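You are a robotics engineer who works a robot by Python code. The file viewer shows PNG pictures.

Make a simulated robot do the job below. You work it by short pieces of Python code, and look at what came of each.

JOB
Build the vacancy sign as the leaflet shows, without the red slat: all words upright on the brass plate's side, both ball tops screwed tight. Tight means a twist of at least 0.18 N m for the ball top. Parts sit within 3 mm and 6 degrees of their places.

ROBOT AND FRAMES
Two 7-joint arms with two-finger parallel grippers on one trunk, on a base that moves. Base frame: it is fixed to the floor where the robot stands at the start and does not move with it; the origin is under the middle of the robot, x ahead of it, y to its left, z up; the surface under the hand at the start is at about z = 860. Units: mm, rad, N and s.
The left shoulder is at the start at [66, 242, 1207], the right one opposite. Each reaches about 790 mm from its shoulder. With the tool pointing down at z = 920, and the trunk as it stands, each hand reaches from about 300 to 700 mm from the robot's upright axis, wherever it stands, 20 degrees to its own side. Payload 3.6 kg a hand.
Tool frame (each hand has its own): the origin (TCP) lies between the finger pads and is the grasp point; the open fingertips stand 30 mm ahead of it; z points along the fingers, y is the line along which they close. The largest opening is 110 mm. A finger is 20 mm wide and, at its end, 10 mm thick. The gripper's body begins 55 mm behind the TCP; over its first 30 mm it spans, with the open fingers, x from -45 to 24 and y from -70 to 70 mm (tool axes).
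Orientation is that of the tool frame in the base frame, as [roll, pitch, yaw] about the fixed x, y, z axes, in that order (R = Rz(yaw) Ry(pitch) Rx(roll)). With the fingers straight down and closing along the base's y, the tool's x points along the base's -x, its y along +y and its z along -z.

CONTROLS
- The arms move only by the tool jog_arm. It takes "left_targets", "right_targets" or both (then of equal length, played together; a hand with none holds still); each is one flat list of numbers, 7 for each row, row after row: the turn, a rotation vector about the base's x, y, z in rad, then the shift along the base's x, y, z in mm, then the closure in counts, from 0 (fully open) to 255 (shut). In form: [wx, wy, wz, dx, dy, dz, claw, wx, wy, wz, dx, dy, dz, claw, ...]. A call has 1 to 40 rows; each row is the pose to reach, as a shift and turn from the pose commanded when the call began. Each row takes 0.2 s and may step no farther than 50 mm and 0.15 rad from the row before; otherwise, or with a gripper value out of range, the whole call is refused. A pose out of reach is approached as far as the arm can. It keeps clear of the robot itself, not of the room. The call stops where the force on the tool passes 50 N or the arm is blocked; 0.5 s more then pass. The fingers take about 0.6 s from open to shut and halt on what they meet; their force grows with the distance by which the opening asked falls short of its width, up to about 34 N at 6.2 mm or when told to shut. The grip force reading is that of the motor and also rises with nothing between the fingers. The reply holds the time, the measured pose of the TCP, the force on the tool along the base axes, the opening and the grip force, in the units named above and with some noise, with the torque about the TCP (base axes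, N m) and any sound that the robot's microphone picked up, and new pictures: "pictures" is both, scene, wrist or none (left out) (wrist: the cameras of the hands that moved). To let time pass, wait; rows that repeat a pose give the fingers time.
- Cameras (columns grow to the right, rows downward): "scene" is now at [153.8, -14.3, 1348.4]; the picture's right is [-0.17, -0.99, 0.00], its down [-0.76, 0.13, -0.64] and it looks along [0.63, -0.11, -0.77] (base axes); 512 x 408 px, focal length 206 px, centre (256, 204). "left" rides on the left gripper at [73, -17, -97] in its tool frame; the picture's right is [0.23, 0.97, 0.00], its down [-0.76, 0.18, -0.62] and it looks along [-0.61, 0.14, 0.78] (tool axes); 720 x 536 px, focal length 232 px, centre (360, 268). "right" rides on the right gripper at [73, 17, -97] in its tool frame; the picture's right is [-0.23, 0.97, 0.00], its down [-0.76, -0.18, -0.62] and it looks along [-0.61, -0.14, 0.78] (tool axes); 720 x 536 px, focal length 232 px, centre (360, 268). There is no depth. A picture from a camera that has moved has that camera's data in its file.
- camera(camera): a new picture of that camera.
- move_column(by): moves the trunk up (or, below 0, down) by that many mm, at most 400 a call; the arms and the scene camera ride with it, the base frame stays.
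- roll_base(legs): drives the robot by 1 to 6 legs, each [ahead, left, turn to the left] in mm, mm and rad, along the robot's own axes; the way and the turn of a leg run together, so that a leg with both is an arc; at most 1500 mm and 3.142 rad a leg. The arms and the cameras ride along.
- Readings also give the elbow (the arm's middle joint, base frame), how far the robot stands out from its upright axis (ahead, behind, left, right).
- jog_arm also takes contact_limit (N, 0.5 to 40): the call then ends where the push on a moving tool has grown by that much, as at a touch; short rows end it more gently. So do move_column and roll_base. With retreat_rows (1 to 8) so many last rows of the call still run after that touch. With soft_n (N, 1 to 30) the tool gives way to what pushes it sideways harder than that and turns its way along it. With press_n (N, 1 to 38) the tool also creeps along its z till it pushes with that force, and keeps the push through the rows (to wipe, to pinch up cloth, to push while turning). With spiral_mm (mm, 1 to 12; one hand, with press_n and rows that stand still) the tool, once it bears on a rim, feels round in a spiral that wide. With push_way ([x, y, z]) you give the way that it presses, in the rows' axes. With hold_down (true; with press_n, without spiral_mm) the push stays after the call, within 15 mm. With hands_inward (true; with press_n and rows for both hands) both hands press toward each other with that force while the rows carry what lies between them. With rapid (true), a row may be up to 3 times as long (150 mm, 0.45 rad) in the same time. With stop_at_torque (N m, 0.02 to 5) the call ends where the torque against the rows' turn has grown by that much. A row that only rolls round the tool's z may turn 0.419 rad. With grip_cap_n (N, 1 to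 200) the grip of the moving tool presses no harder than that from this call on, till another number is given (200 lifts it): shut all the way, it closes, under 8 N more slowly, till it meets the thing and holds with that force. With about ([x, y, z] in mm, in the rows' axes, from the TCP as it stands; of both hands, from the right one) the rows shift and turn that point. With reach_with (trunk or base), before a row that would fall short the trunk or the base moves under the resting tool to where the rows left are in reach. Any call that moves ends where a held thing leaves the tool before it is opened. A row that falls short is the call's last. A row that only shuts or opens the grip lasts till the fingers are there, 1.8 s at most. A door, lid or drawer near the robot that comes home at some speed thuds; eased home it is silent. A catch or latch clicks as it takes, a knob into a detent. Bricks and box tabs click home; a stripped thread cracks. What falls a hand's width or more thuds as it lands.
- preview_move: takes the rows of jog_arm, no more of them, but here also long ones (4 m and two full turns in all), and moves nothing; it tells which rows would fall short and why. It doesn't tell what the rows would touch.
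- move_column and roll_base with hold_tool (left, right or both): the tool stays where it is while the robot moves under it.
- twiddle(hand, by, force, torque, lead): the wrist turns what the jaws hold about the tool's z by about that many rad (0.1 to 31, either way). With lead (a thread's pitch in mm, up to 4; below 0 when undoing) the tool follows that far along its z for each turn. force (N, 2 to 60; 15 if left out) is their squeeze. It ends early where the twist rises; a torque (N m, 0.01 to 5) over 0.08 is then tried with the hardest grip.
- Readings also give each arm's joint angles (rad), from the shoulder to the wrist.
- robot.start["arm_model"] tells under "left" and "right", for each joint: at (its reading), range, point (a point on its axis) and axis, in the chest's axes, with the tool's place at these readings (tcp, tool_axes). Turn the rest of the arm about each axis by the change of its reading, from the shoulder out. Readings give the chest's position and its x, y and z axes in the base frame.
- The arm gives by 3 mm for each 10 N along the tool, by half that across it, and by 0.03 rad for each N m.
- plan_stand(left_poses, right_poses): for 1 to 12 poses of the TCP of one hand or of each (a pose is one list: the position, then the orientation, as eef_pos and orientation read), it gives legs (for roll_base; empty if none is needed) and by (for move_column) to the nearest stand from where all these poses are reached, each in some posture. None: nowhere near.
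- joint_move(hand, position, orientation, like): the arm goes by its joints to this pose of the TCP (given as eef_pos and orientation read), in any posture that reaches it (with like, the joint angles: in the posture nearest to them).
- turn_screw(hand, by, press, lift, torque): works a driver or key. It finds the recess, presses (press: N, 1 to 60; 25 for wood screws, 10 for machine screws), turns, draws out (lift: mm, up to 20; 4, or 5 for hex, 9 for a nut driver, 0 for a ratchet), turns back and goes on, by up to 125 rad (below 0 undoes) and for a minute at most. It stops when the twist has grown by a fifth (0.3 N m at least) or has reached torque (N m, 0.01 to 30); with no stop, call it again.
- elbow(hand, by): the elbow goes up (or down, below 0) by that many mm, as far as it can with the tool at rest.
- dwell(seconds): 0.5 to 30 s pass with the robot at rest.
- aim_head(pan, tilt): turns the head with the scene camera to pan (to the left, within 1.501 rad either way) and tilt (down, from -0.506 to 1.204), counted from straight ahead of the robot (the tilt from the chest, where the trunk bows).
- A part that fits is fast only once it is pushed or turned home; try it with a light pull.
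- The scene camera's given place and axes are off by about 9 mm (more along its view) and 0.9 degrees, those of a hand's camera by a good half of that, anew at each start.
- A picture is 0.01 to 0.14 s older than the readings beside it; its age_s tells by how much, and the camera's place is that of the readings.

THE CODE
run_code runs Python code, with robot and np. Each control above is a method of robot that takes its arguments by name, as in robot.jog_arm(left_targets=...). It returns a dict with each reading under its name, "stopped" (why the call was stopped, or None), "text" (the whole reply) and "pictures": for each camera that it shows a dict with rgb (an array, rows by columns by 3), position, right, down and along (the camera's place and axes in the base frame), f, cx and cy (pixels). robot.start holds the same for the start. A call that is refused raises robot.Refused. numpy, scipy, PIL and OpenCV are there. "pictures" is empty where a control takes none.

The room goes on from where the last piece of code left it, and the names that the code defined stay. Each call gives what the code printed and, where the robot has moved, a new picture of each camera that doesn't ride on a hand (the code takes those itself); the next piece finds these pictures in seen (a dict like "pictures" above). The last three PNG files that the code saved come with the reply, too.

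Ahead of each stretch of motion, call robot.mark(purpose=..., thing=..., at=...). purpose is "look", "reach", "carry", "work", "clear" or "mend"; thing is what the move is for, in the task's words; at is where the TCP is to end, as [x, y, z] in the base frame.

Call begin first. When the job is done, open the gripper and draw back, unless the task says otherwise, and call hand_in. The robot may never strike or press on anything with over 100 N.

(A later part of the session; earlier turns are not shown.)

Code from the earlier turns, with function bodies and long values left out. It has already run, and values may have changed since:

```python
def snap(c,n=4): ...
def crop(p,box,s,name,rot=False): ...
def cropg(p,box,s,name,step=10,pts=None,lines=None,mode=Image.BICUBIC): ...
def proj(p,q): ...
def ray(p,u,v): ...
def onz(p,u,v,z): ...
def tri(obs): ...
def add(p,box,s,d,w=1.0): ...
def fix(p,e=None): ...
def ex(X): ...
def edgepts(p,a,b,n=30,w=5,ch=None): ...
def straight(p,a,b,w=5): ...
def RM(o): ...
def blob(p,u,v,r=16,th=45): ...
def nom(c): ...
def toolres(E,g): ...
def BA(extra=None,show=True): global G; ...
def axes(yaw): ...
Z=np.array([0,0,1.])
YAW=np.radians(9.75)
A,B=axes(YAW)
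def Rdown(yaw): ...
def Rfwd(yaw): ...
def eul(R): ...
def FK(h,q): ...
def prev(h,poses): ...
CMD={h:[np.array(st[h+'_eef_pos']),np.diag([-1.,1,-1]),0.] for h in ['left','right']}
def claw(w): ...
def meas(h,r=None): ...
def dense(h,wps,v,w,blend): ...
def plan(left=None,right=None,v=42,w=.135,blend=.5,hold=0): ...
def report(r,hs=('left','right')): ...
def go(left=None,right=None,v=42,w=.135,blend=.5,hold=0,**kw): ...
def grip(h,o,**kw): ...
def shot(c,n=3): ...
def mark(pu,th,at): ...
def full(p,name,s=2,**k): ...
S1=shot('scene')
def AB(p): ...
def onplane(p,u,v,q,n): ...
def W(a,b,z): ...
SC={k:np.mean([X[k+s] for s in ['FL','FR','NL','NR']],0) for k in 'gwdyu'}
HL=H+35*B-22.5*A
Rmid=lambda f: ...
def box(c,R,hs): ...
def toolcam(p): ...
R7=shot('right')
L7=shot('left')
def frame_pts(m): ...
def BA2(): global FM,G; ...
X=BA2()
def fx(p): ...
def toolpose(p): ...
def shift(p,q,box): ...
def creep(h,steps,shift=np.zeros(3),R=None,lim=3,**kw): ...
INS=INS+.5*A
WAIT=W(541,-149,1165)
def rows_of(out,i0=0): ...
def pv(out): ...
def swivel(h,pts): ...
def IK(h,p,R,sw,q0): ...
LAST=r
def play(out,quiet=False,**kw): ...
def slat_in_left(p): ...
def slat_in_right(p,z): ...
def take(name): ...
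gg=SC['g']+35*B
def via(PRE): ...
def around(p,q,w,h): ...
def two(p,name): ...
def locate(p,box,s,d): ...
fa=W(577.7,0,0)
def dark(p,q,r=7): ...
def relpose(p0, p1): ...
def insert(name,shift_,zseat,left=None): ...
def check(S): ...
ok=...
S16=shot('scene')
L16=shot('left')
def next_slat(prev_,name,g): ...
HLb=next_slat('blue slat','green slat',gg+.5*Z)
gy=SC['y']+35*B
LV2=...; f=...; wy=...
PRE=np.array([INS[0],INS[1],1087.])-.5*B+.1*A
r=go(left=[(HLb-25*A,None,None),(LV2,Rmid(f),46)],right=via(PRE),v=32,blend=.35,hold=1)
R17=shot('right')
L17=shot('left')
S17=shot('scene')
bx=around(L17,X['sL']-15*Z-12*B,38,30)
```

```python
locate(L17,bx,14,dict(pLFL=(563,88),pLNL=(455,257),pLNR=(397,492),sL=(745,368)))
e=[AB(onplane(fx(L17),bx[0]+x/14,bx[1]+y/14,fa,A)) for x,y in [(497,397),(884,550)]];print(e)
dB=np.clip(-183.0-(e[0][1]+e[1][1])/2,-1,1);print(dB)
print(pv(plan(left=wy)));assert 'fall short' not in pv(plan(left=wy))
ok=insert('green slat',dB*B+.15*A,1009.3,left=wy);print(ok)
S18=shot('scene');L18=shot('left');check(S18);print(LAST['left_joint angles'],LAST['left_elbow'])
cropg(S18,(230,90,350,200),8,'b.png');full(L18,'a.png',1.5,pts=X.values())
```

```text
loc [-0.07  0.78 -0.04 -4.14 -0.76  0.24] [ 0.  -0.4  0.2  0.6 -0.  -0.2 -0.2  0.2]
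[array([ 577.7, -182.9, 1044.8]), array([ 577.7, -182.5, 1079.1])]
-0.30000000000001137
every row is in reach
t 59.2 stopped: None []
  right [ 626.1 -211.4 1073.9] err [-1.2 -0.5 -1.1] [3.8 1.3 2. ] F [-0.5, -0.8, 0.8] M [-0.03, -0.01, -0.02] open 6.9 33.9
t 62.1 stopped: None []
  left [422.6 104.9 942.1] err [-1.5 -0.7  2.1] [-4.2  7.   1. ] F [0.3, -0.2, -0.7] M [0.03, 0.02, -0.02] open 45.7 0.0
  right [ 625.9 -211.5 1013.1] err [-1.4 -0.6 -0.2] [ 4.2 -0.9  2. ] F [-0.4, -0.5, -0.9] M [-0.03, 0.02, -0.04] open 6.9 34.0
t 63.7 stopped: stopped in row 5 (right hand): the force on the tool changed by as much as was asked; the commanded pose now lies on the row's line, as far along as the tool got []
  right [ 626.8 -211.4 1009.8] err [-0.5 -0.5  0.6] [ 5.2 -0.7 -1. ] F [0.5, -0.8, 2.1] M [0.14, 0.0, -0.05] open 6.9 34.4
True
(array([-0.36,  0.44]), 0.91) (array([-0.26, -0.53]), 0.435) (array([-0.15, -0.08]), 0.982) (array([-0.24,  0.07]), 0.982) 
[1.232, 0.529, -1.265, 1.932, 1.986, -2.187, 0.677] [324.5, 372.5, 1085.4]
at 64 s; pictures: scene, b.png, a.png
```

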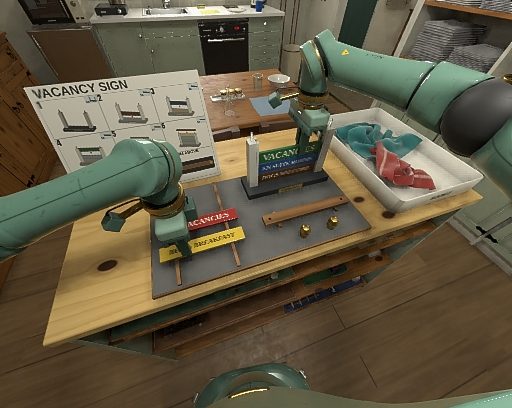

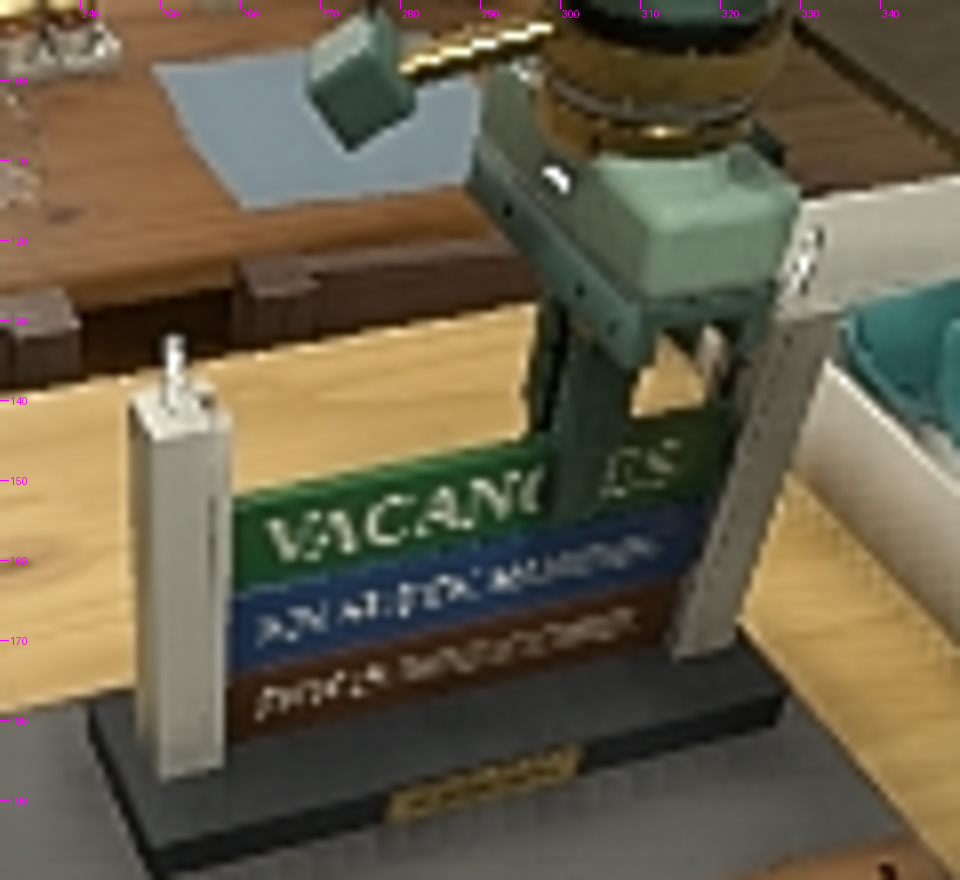

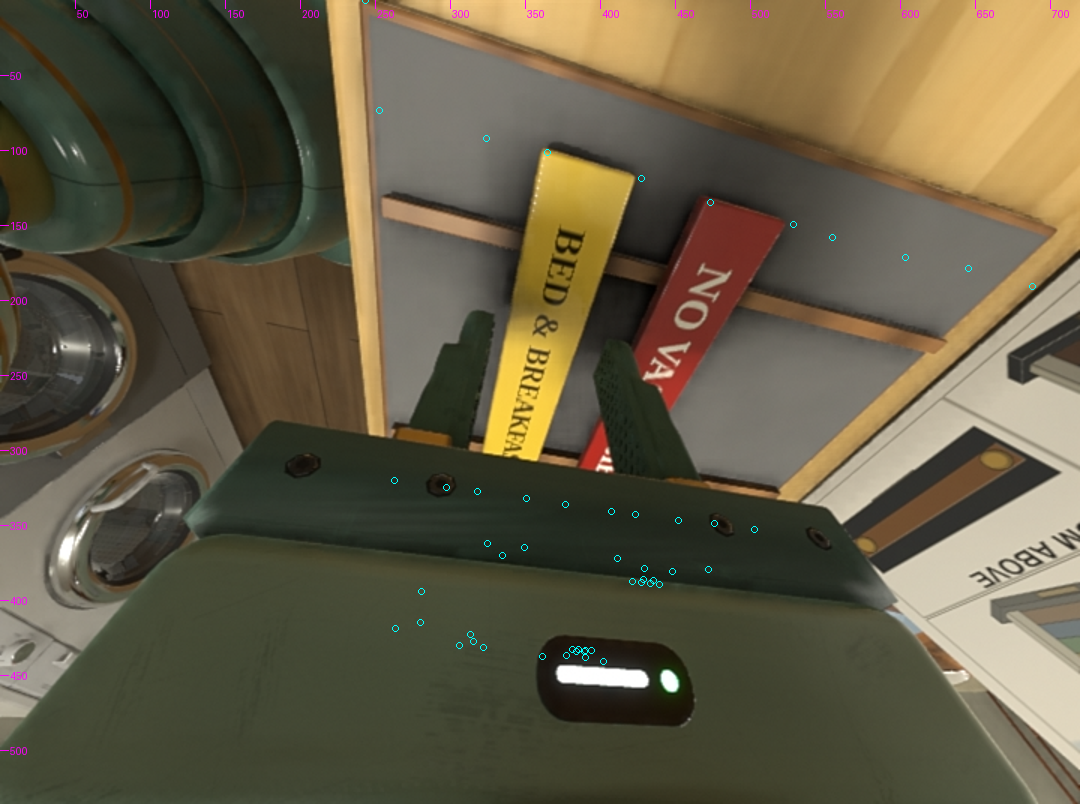

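```python
HLb=next_slat('green slat','yellow slat',gy)
```

```text
t 64.4 stopped: None []
  right [ 626.9 -211.9 1008.2] err [-0.4 -1.  -1. ] [ 4.8  1.4 -1. ] F [0.3, -0.3, 0.6] M [-0.01, -0.02, -0.01] open 23.8 0.0
t 66.8 stopped: None []
  left [423.9 105.9 906.4] err [-0.2  0.3  1.4] [-5.9  4.7  0. ] F [-0.6, 0.2, -0.5] M [0.0, 0.02, 0.02] open 45.7 0.0
  right [ 557.5  -55.7 1163.2] err [-0.9 -0.5 -1.8] [-1.1  0.4 -3. ] F [0.4, -0.7, 0.5] M [0.0, -0.02, -0.04] open 23.8 0.0
t 67.7 stopped: None []
  left [423.7 106.2 905.9] err [-0.4  0.6  0.9] [-5.9  4.7  0. ] F [-0.2, 0.1, 2.0] M [0.02, -0.03, -0.03] open 34.7 33.9
[ 63.531 -17.745  18.19 ]
t 71.1 stopped: None []
  left [ 524.3    7.6 1095.8] err [-0.3  0.2  0.4] [-5.1 11.5 -1. ] F [0.4, -0.7, -0.5] M [0.04, 0.03, 0.0] open 34.7 33.9
[1.473, 0.152, -1.723, 1.906, 0.806, -2.557, 1.141] [370.4, 259.7, 1135.7]
[array([92.869, -4.535, 52.   ]), array([28.767, -3.816, 52.   ]), array([-41.982,  -3.339,  52.   ]), array([-67.625,  -0.033,  52.   ])]
(array([0.07, 0.39]), 0.693) (array([1.88, 0.74]), 0.475) (array([-0.33,  0.18]), 0.993) (array([-0.35,  0.18]), 0.994)
at 71 s; pictures: scene, a.png, b.png
```

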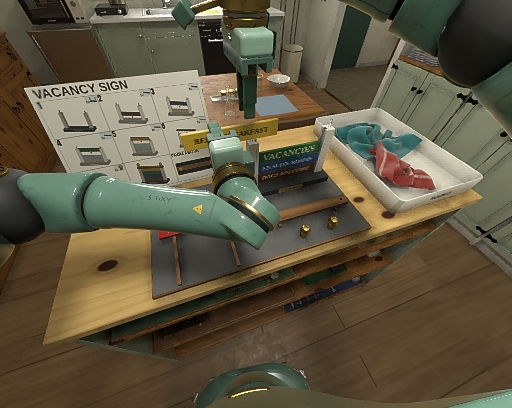

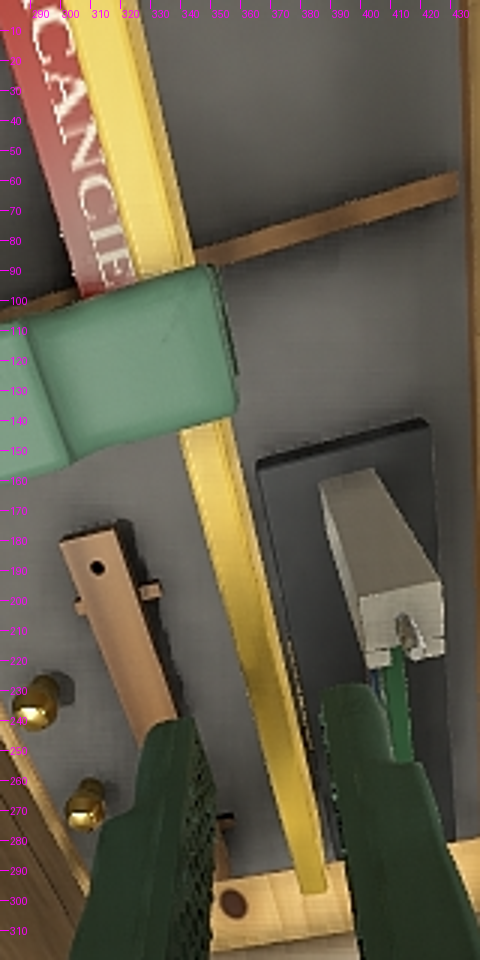

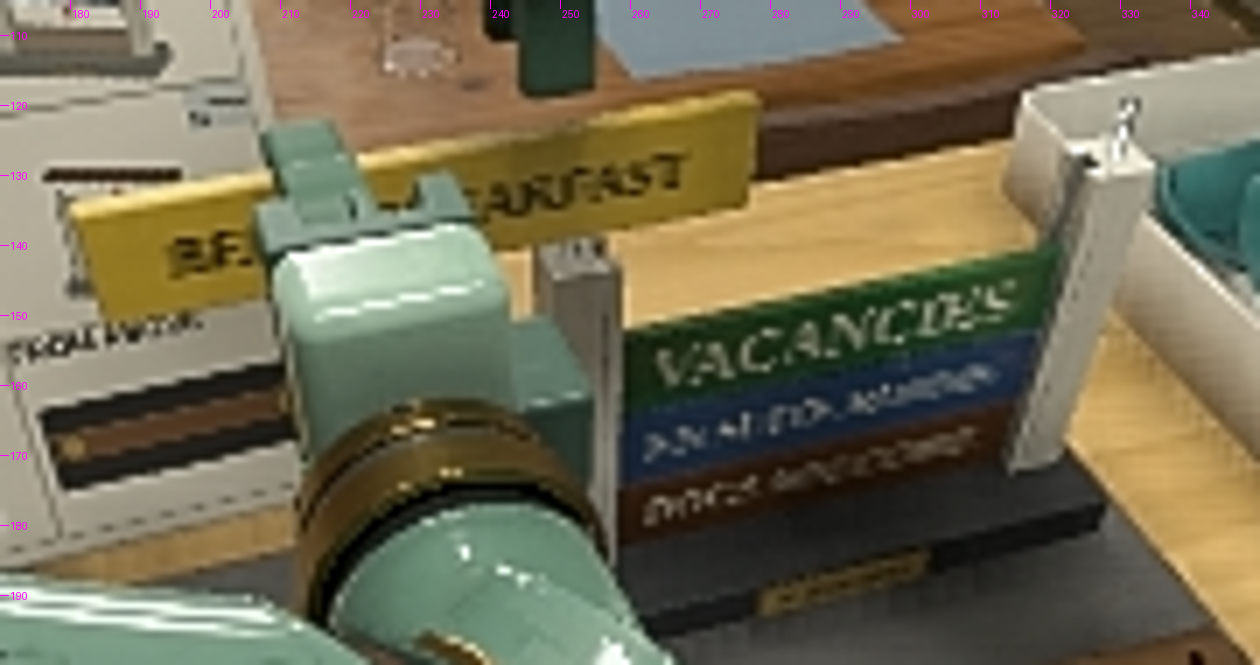

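```python
take('yellow slat')
LV2=W(485,-65,1062)
PRE=np.array([INS[0],INS[1],1087.])-.8*B+.25*A
mark('carry','yellow slat',PRE)
r=go(left=[(HLb-25*A,None,None),(LV2,Rmid(.8),70)],right=via(PRE),v=32,blend=.35,hold=1)
print(r['left_joint angles'],r['left_elbow'])
R19=shot('right');L19=shot('left');S19=shot('scene')
cropg(L19,bx,14,'a.png',step=5);cropg(S19,(230,90,350,200),11,'b.png');two(R19,'c.png')
relpose(R7,R19)
```

```text
t 72.0 stopped: None []
  right [ 557.5  -55.2 1117.9] err [-0.9  0.  -1.1] [-1.1  0.4 -3. ] F [0.1, 0.1, 0.0] M [-0.02, -0.01, 0.02] open 20.7 0.1
t 73.0 stopped: None []
  right [ 557.1  -55.1 1118.4] err [-1.3  0.1 -0.6] [-1.4  2.4 -3. ] F [-0.5, -0.6, -0.6] M [0.0, 0.01, 0.04] open 6.7 33.8
t 73.0 stopped: None []
  left [ 524.4    7.7 1095.8] err [-0.2  0.3  0.4] [-5.1 11.5 -1. ] F [0.0, 0.0, -0.1] M [0.01, 0.0, 0.03] open 34.7 34.1
t 73.6 stopped: None []
  left [ 524.1    7.8 1096. ] err [-0.5  0.4  0.6] [-5.5  2.3  0. ] F [-0.1, 0.8, -0.5] M [0.0, 0.01, 0.02] open 46.0 0.1
t 75.8 stopped: None []
  left [ 488.6   17.8 1062.1] err [-0.4 -0.3  0.1] [-3.5  2.5 -3. ] F [0.7, 0.1, -0.2] M [0.01, 0.03, 0.02] open 68.7 0.1
  right [ 627.7 -212.1 1086.8] err [ 0.4 -1.2 -0.2] [-1.4  2.4 -3. ] F [0.2, 0.5, 0.9] M [-0.02, -0.01, 0.03] open 6.7 34.2
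[1.276, 0.188, -1.494, 2.051, 1.035, -2.695, 1.091] [352.3, 273.8, 1080.0]
tool [ 582.4 -315.3 1086.9] [ 0.329  4.32  -3.322] ends [ 582.8 -184.2 1045. ] [ 582.2 -383.2 1044.8] res 0.1220285003231254
at 76 s; pictures: scene, a.png, b.png, c.png
```

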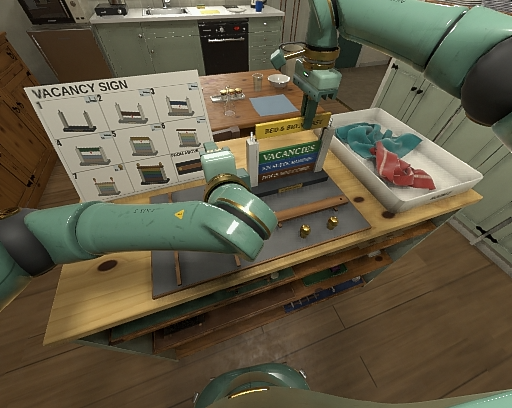

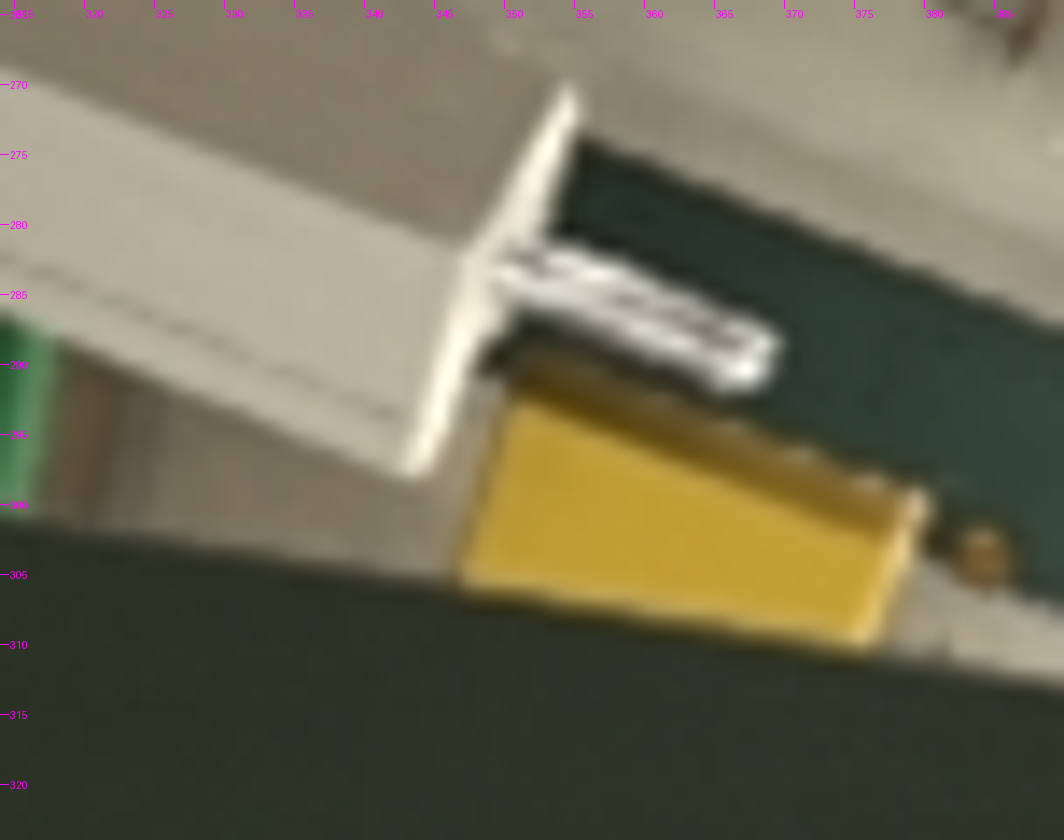

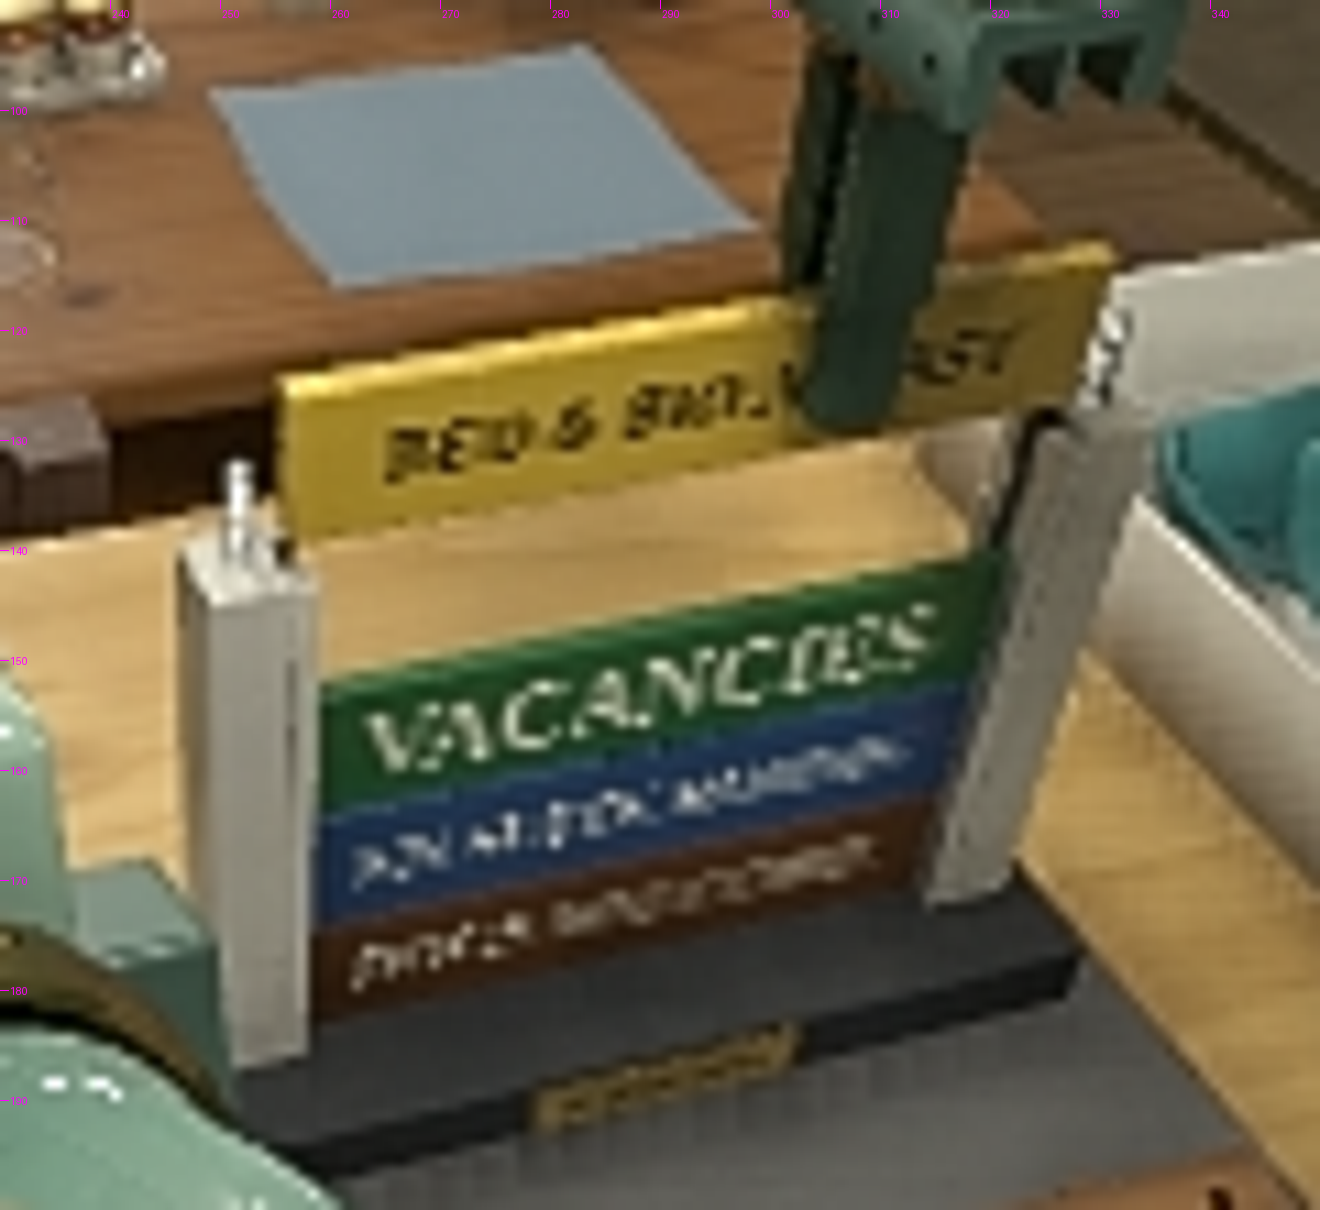

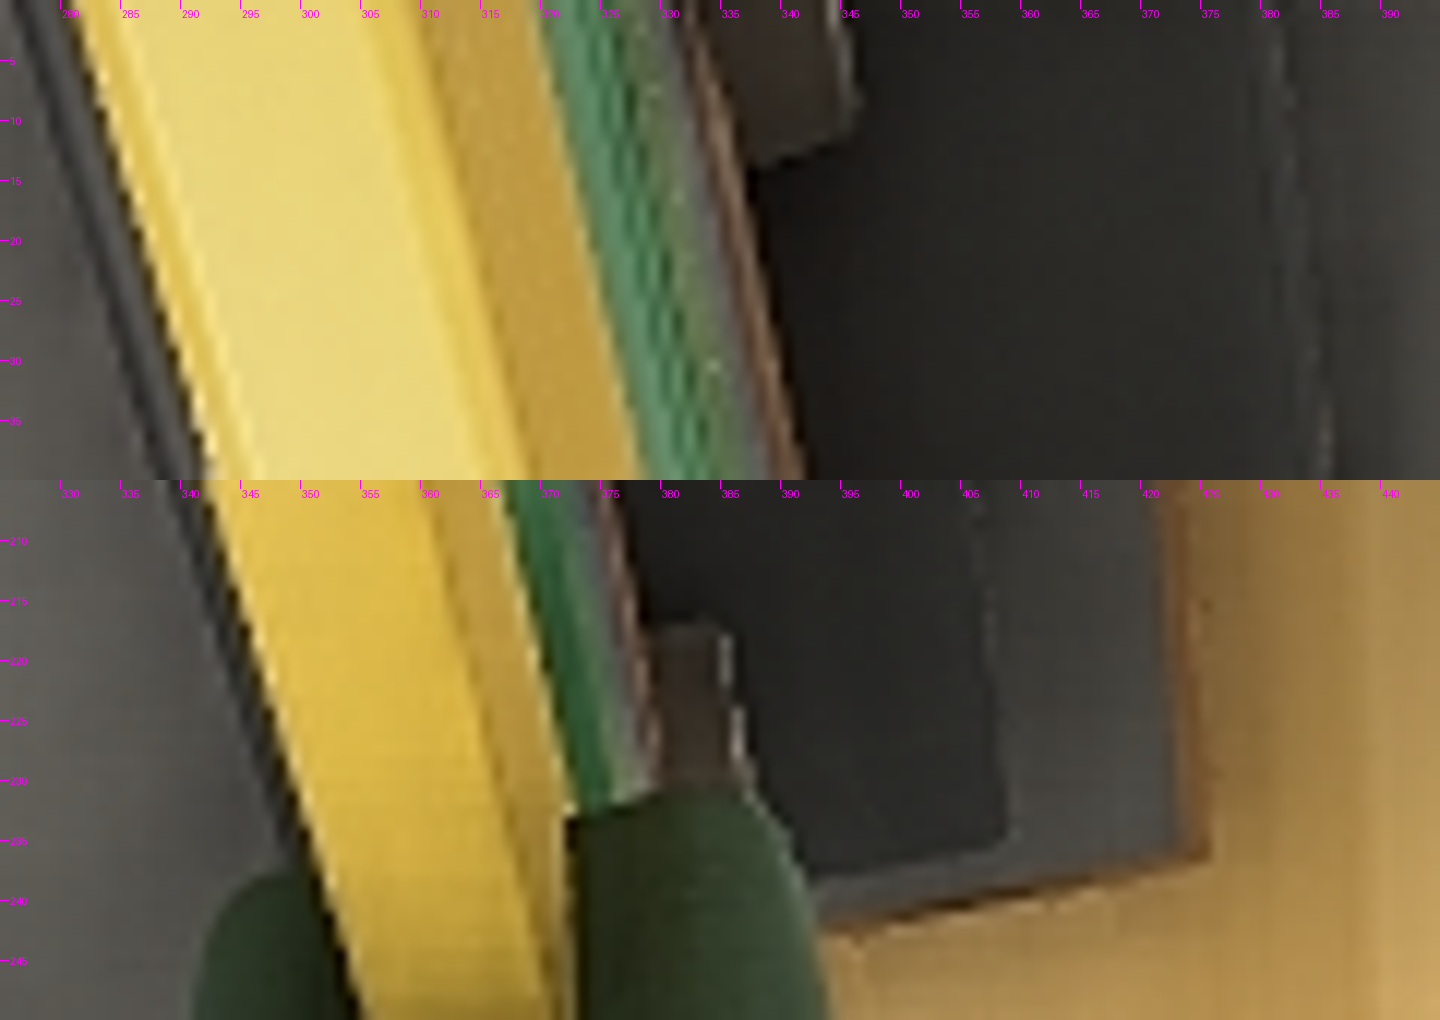

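```python
locate(L19,bx,14,dict(pLFL=(572,83),pLNL=(466,250),pLNR=(410,483),sL=(757,358)))
e=[AB(onplane(fx(L19),bx[0]+x/14,bx[1]+y/14,fa+.8*A,A)) for x,y in [(508,400),(897,548)]];print(e)
dB=np.clip(-183.2-(e[0][1]+e[1][1])/2,-.7,.7);print(dB)
def insert2(name,shift_,R,zseat):
    p=CMD['right'][0]+shift_
    mark('carry',name,[p[0],p[1],zseat])
    r=creep('right',[1.5,1.5,1.5,1.5,2,4,5,5,5,5,5,3,2]+[1.5]*6,shift=shift_,R=R,lim=4)
    return r
r=insert2('yellow slat',dB*B-.6*A,Rdown(YAW+.002),1045.3)
S20=shot('scene');L20=shot('left');R20=shot('right');check(S20)
cropg(S20,(230,90,350,200),8,'b.png');cropg(L20,bx,12,'a.png')
```

```text
loc [-0.3   0.33 -0.05 -1.3  -2.18  1.09] [ 0.2 -0.5  0.2  0.5 -0.1 -0.2 -0.3  0.3]
[array([ 578.5, -185. , 1044.9]), array([ 578.5, -183.8, 1079.5])]
0.7
t 79.5 stopped: stopped in row 16 (right hand): the force on the tool changed by as much as was asked; the commanded pose now lies on the row's line, as far along as the tool got []
  right [ 625.7 -210.4 1044.9] err [-0.9 -0.1  0.2] [ 1.1 -0.4 -3. ] F [0.6, -0.9, 0.7] M [-0.02, -0.02, 0.0] open 6.7 33.5
(array([-0.5 ,  0.34]), 0.865) -- (array([ 0.  , -0.09]), 0.978) (array([-0.19,  0.05]), 0.981)
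at 79 s; pictures: scene, b.png, a.png
```

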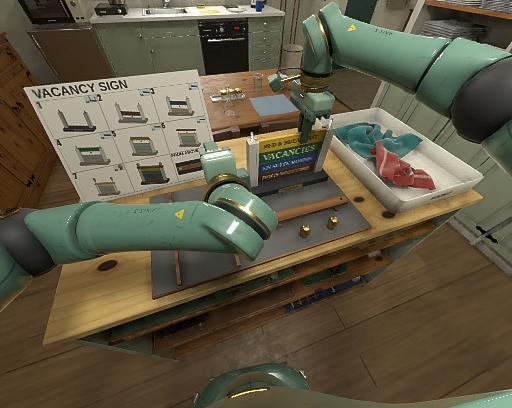

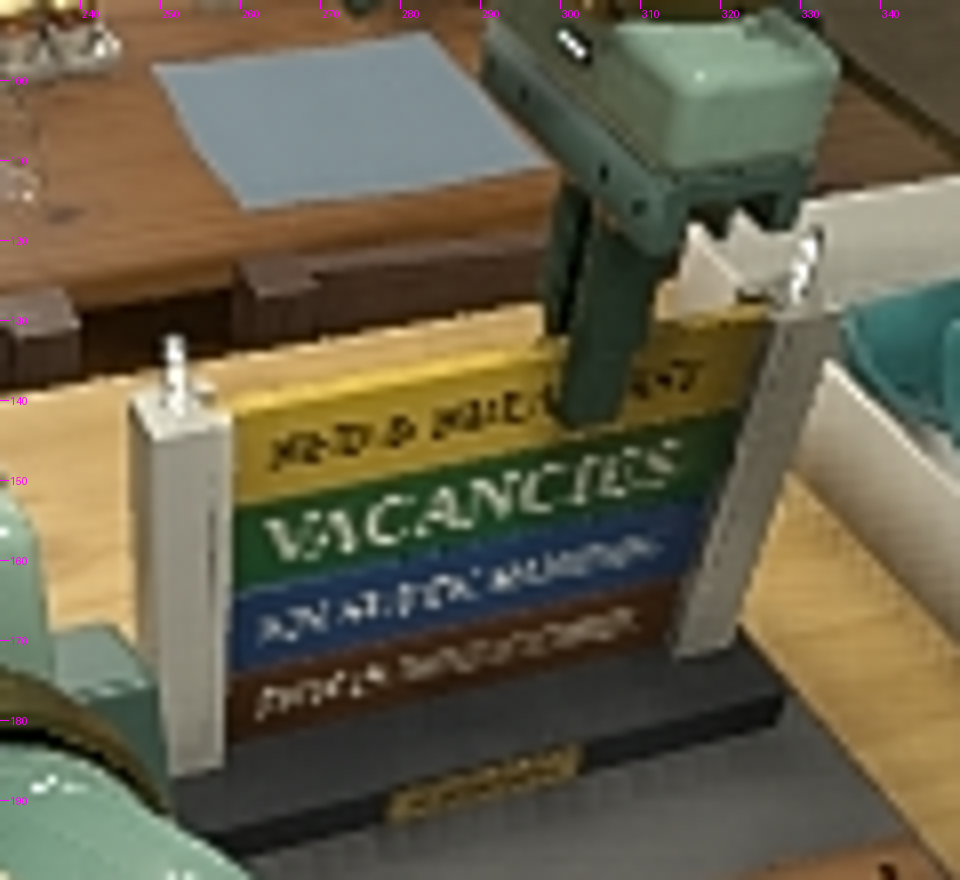

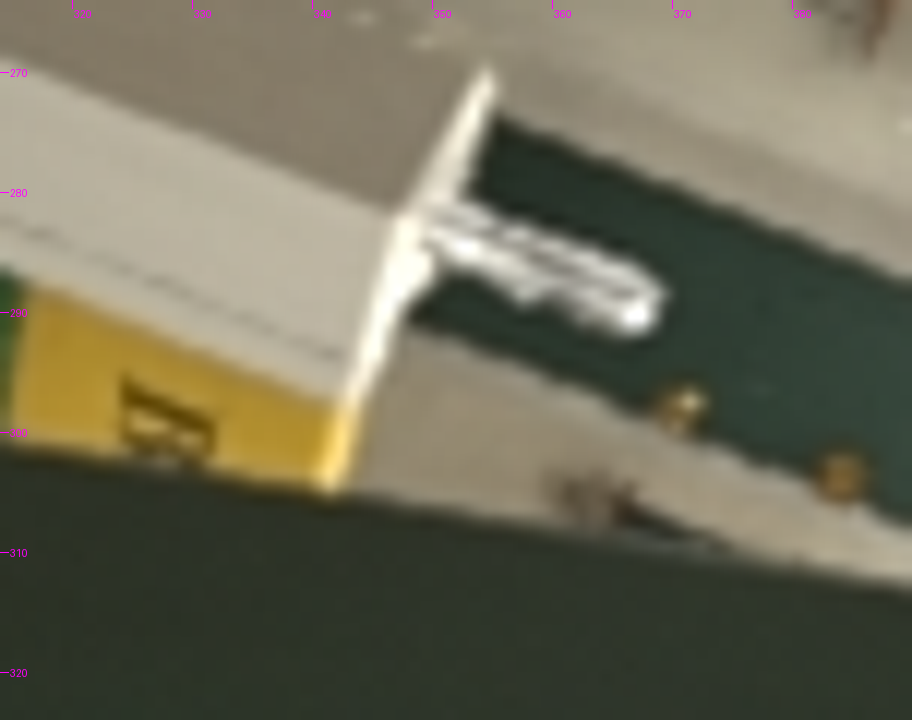

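```python
cp=fix(nom('right'))['position'];print(cp)
gr=X['hL']-76*B;gr[2]=908
mark('clear','yellow slat',CMD['right'][0]+50*Z);grip('right',24)
p=CMD['right'][0].copy();p[2]=1100
mark('reach','cap rail',gr)
r=go(right=[(p,None,30),(W(470,gr@B,1090),Rdown(YAW),42),(gr+90*Z,None,None),(gr+30*Z,None,None)],blend=.45)
R21=shot('right');S21=shot('scene');check(S21)
full(R21,'a.png',pts=[X[k] for k in ['hL','hR','rNL','rFL','ballL','ballR']]);full(S21,'b.png')
```

```text
[ 76.383  13.283 -88.669]
t 80.3 stopped: None []
  right [ 625.4 -210.7 1044.9] err [-1.2 -0.4  0.2] [ 2.5  3.1 -2. ] F [-0.4, -0.4, 0.1] M [0.04, -0.03, -0.01] open 23.7 0.0
t 82.6 stopped: None []
  right [ 483.  -176.8  938.7] err [-2.9 -1.4  0.7] [0.9 0.8 0. ] F [0.3, -0.3, -0.3] M [-0.01, 0.01, 0.01] open 40.9 0.0
(array([-0.6 ,  0.18]), 0.874) -- (array([ 0.51, -6.6 ]), 0.636) (array([ 0.09, -0.02]), 0.989)
at 83 s; pictures: scene, a.png, b.png
```

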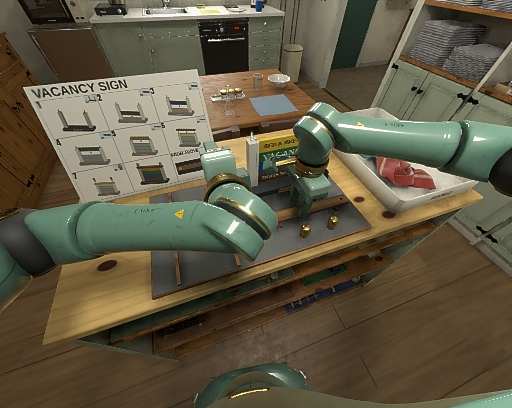

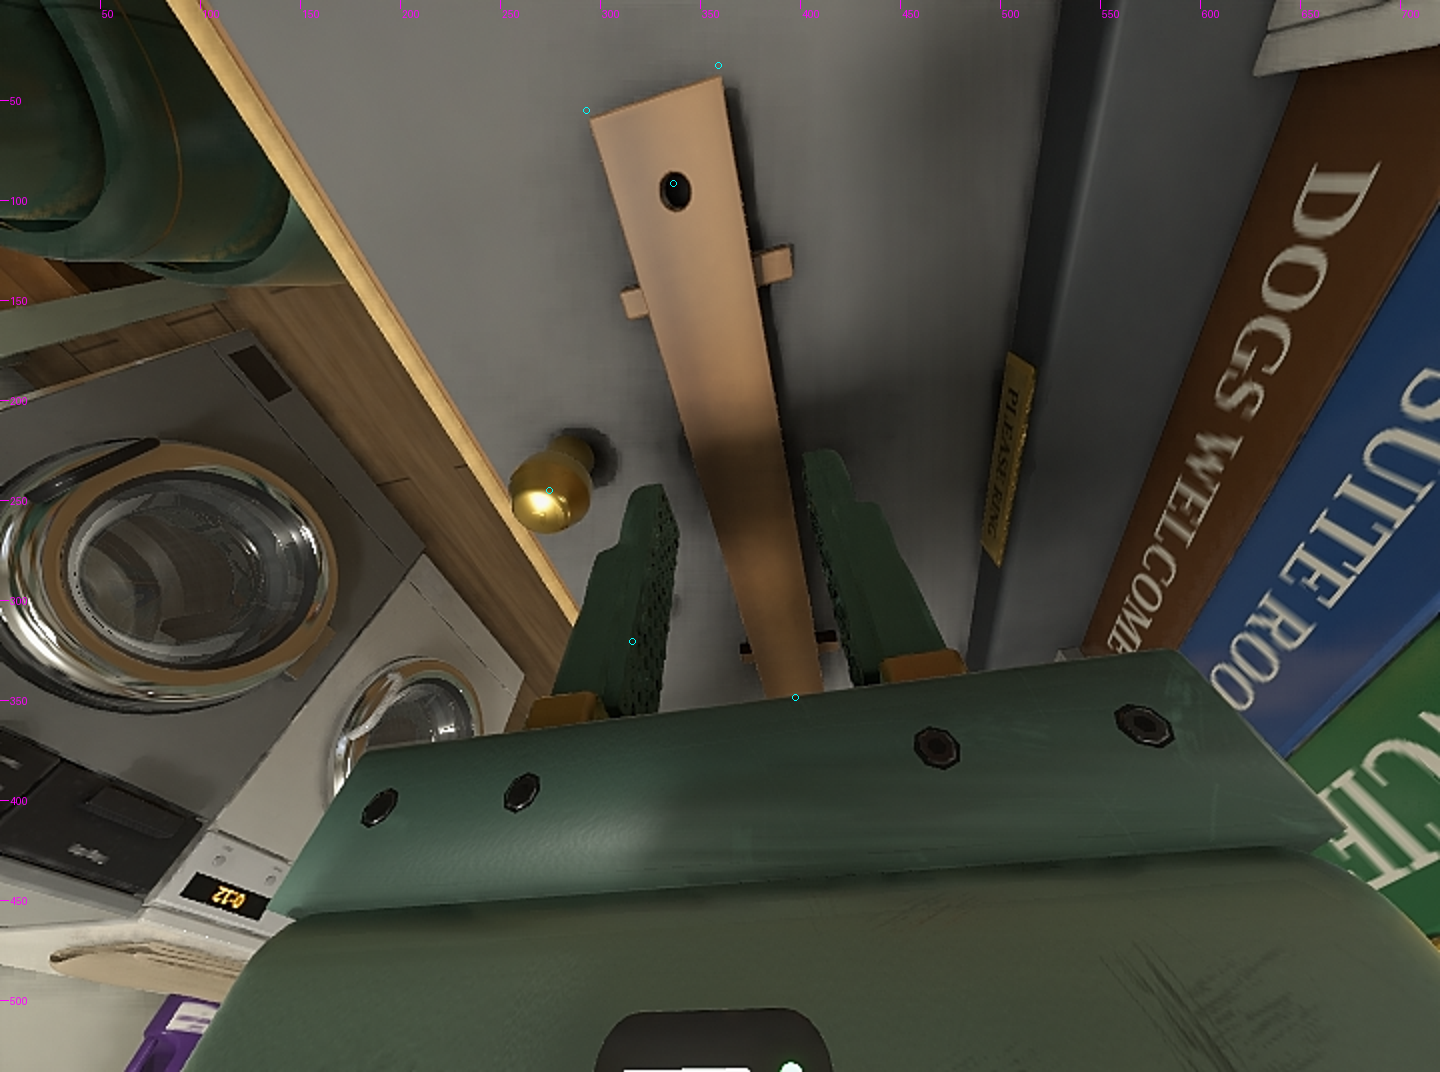

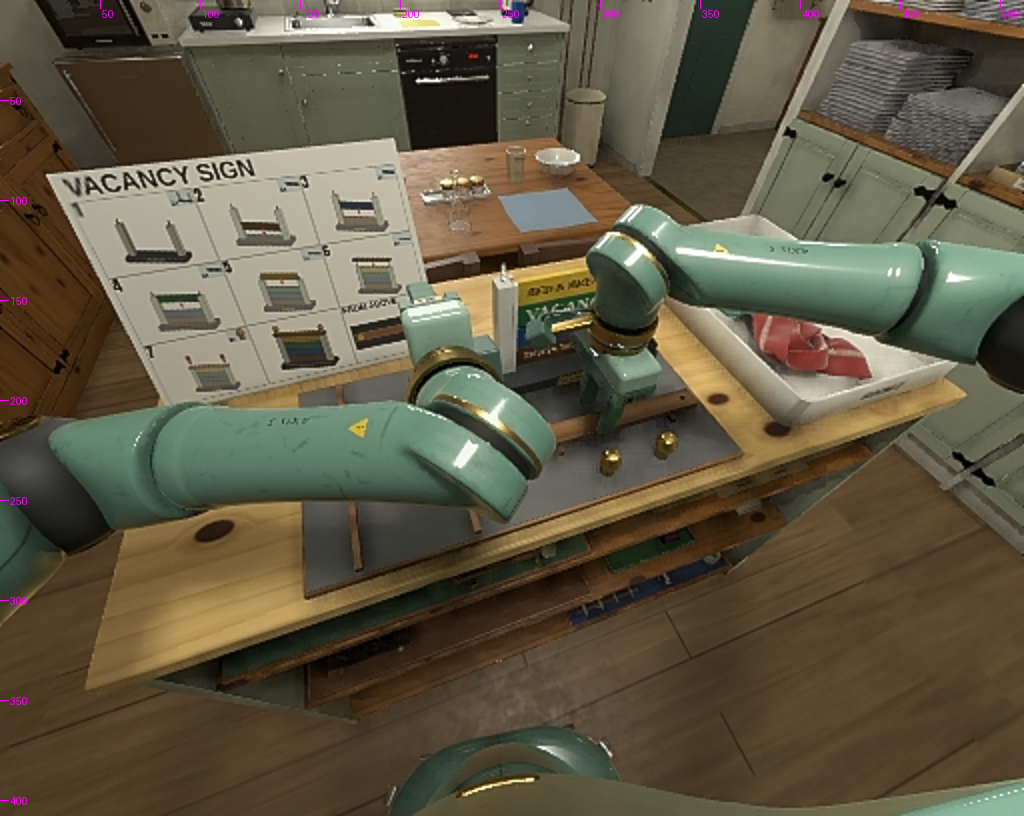

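```python
q=toolcam(R21);hh=onz(q,675/2,191/2,48.3);print(hh,onz(q,590/2,120/2,48.3),onz(q,722/2,77/2,48.3),onz(q,791/2,690/2,48.3))
gr2=gr+hh[1]*A+(hh[0]-76.3)*B
mark('reach','cap rail',gr2)
r=go(right=[(gr2,None,None)],v=20)
assert r['stopped'] is None and np.linalg.norm(r['right_wrist_force'])<3
grip('right',0)
R22=shot('right');full(R22,'a.png');cropg(R22,(270,20,380,130),9,'b.png')
```

```text
[75.566  1.422 48.3  ] [ 91.932 -13.216  48.3  ] [91.837 16.663 48.3  ] [-132.899    0.208   48.3  ]
t 83.7 stopped: None []
  right [ 485.4 -176.   908.2] err [-2.1 -0.1  0.2] [ 1.1 -0.4  2. ] F [-0.4, -0.6, -0.2] M [0.06, -0.02, 0.01] open 40.9 0.0
t 84.3 stopped: None []
  right [ 485.2 -176.   908.7] err [-2.3 -0.1  0.7] [ 3.1 -0.1  2. ] F [-0.2, 0.0, 0.1] M [-0.02, -0.02, 0.04] open 29.1 34.6
at 84 s; pictures: scene, a.png, b.png
```

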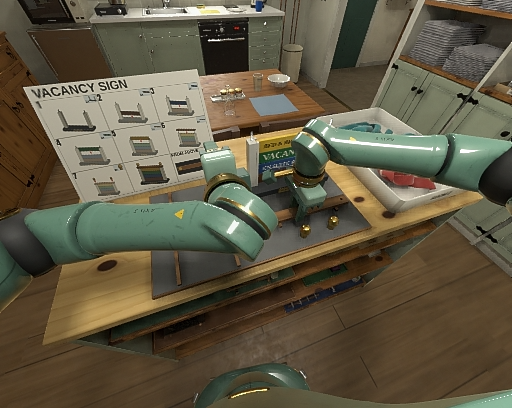

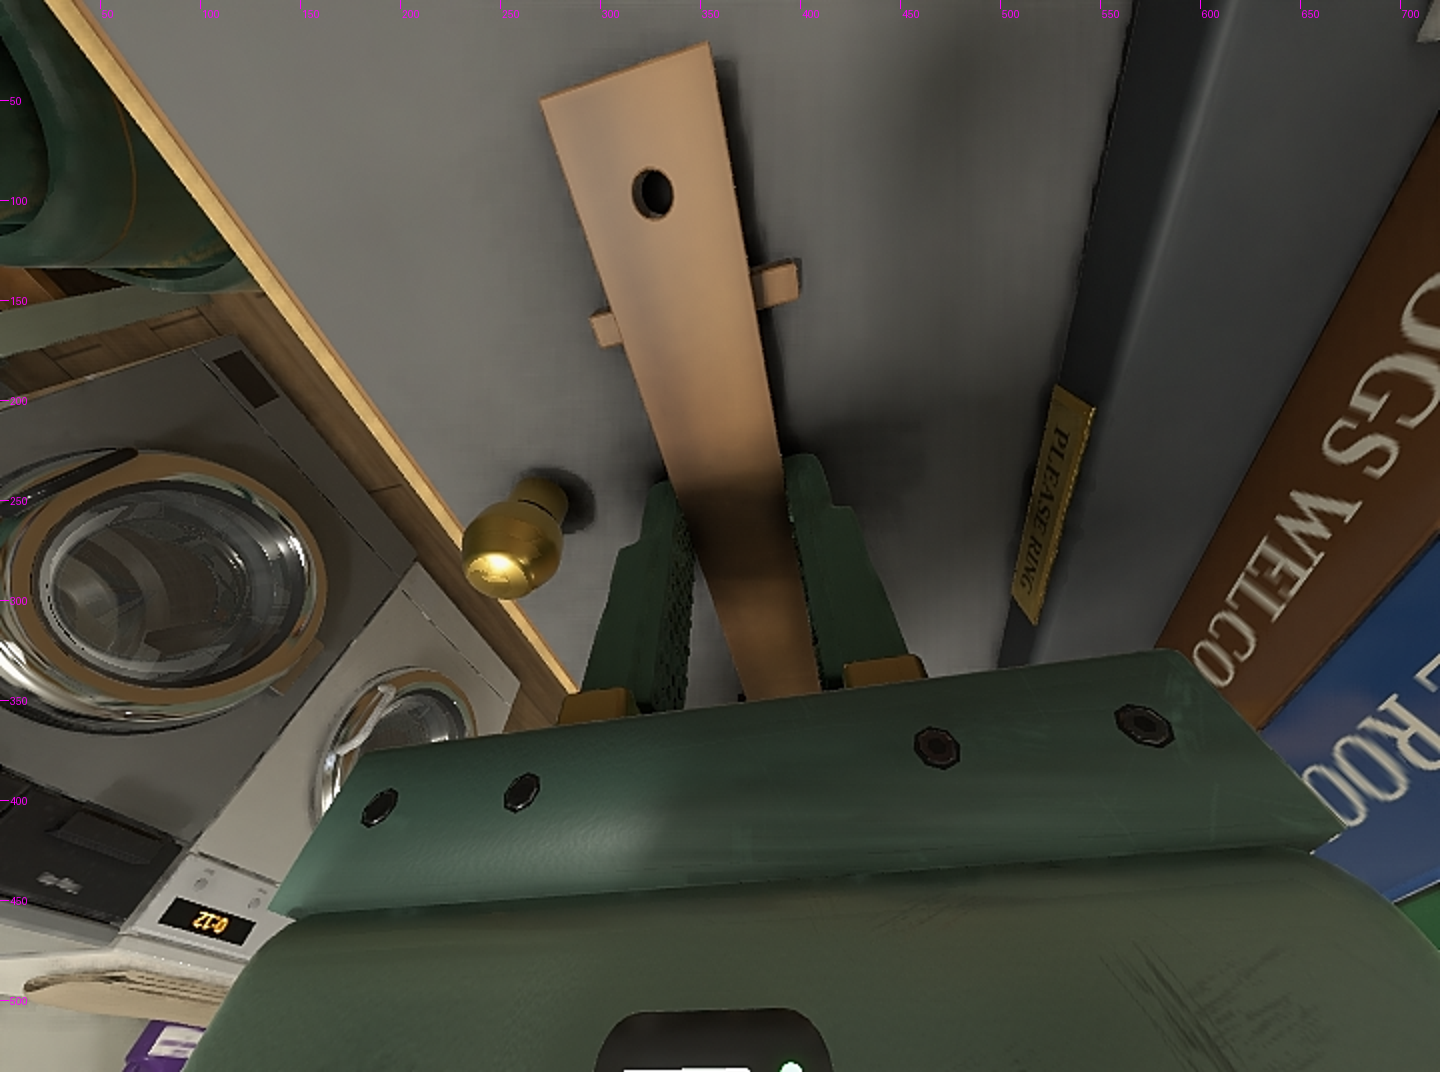

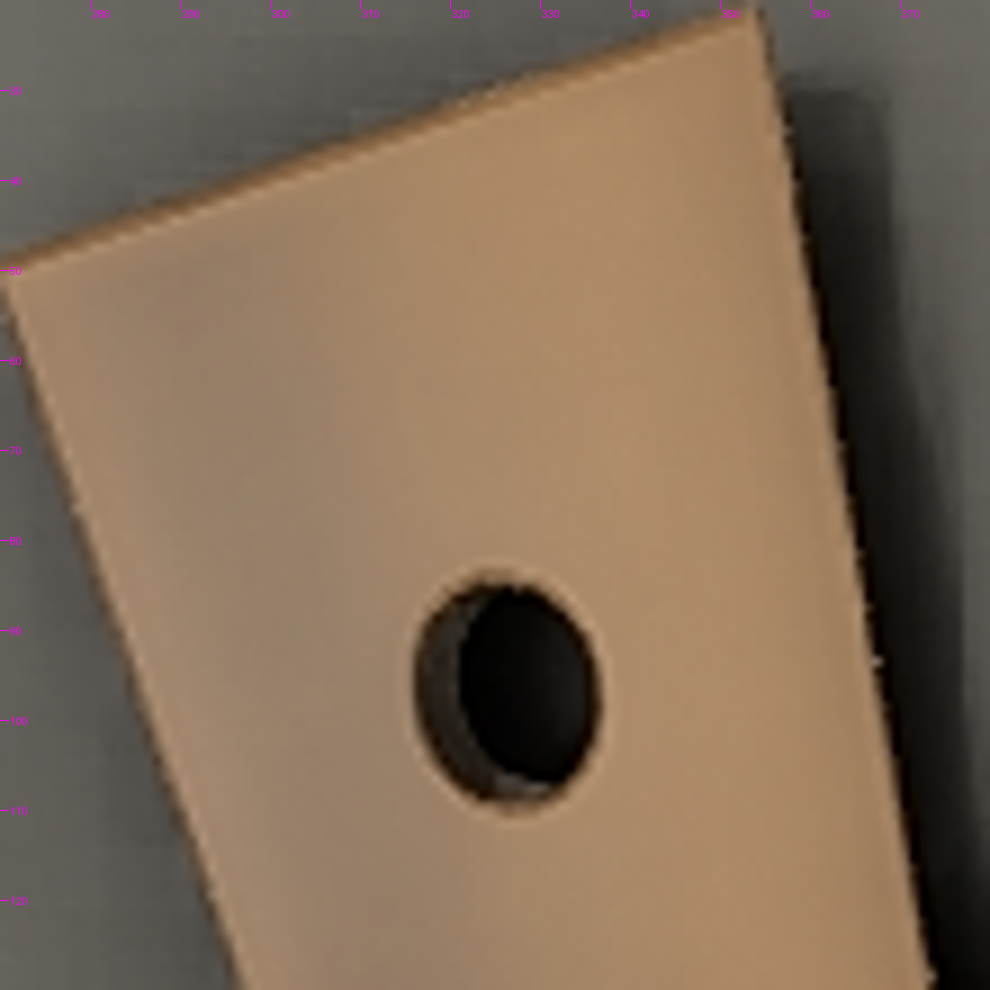

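```python
q=toolcam(R22);hh=onz(q,270+508/9,20+690/9,18.2);print(hh,onz(q,270+414/9,20+700/9,18.2),onz(q,270+602/9,20+680/9,18.2))
print('rail bottom',AB(onplane(fx(L7),90+110/7,135+922/7,X['rNL'],A)))
def rail_edges(p):
    q=toolcam(p);o=[]
    for s in (-1,1):
        for x0,x1 in [(55,85),(20,45),(-75,-45)]:
            e=edgepts(p,proj(q,[x0,s*15,18.2]),proj(q,[x1,s*15,18.2]),10,3);o.append(np.median([onz(q,*uv,18.2) for uv in e],0)[:2])
    o=np.array(o);print('mid',(o[:3]+o[3:])/2,'w',(o[3:]-o[:3])[:,1])
rail_edges(R22)
PR=X['sL']-hh[0]*B-hh[1]*A+.5*A+.6*B;PR[2]=1098
mark('carry','cap rail',PR)
p=CMD['right'][0]
r=go(right=[(p+130*Z+10*A,None,None),(W(515,PR@B,1118),None,None),(PR+18*Z,Rdown(YAW+.001),None),(PR,None,None)],v=32,blend=.4,hold=1)
R23=shot('right');S23=shot('scene');L23=shot('left');rail_edges(R23)
full(R23,'a.png',pts=[X[k] for k in ['sL','ballL','ballR','knot','bFL','bFR']]);cropg(fix(R23),(300,70,355,125),16,'b.png',step=5,pts=[X['sL']]);cropg(L23,bx,12,'c.png')
```

```text
[76.354 -0.067 18.2  ] [76.93  -3.957 18.2  ] [75.781  3.804 18.2  ]
rail bottom [ 434.3 -162.9  879.7]
mid [[ 71.5     0.028]
 [ 33.337  -0.088]
 [-59.241  -0.088]] w [29.604 29.695 30.138]
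t 87.1 stopped: None []
  right [ 615.8 -147.5 1098.9] err [-0.2 -0.5  0.9] [ 3.1 -0.1  1. ] F [0.2, 0.4, -0.8] M [-0.02, -0.03, 0.02] open 29.1 34.2
mid [[ 71.496   0.009]
 [ 33.341  -0.032]
 [-59.219   0.008]] w [29.642 29.678 30.143]
at 87 s; pictures: scene, a.png, b.png, c.png
```

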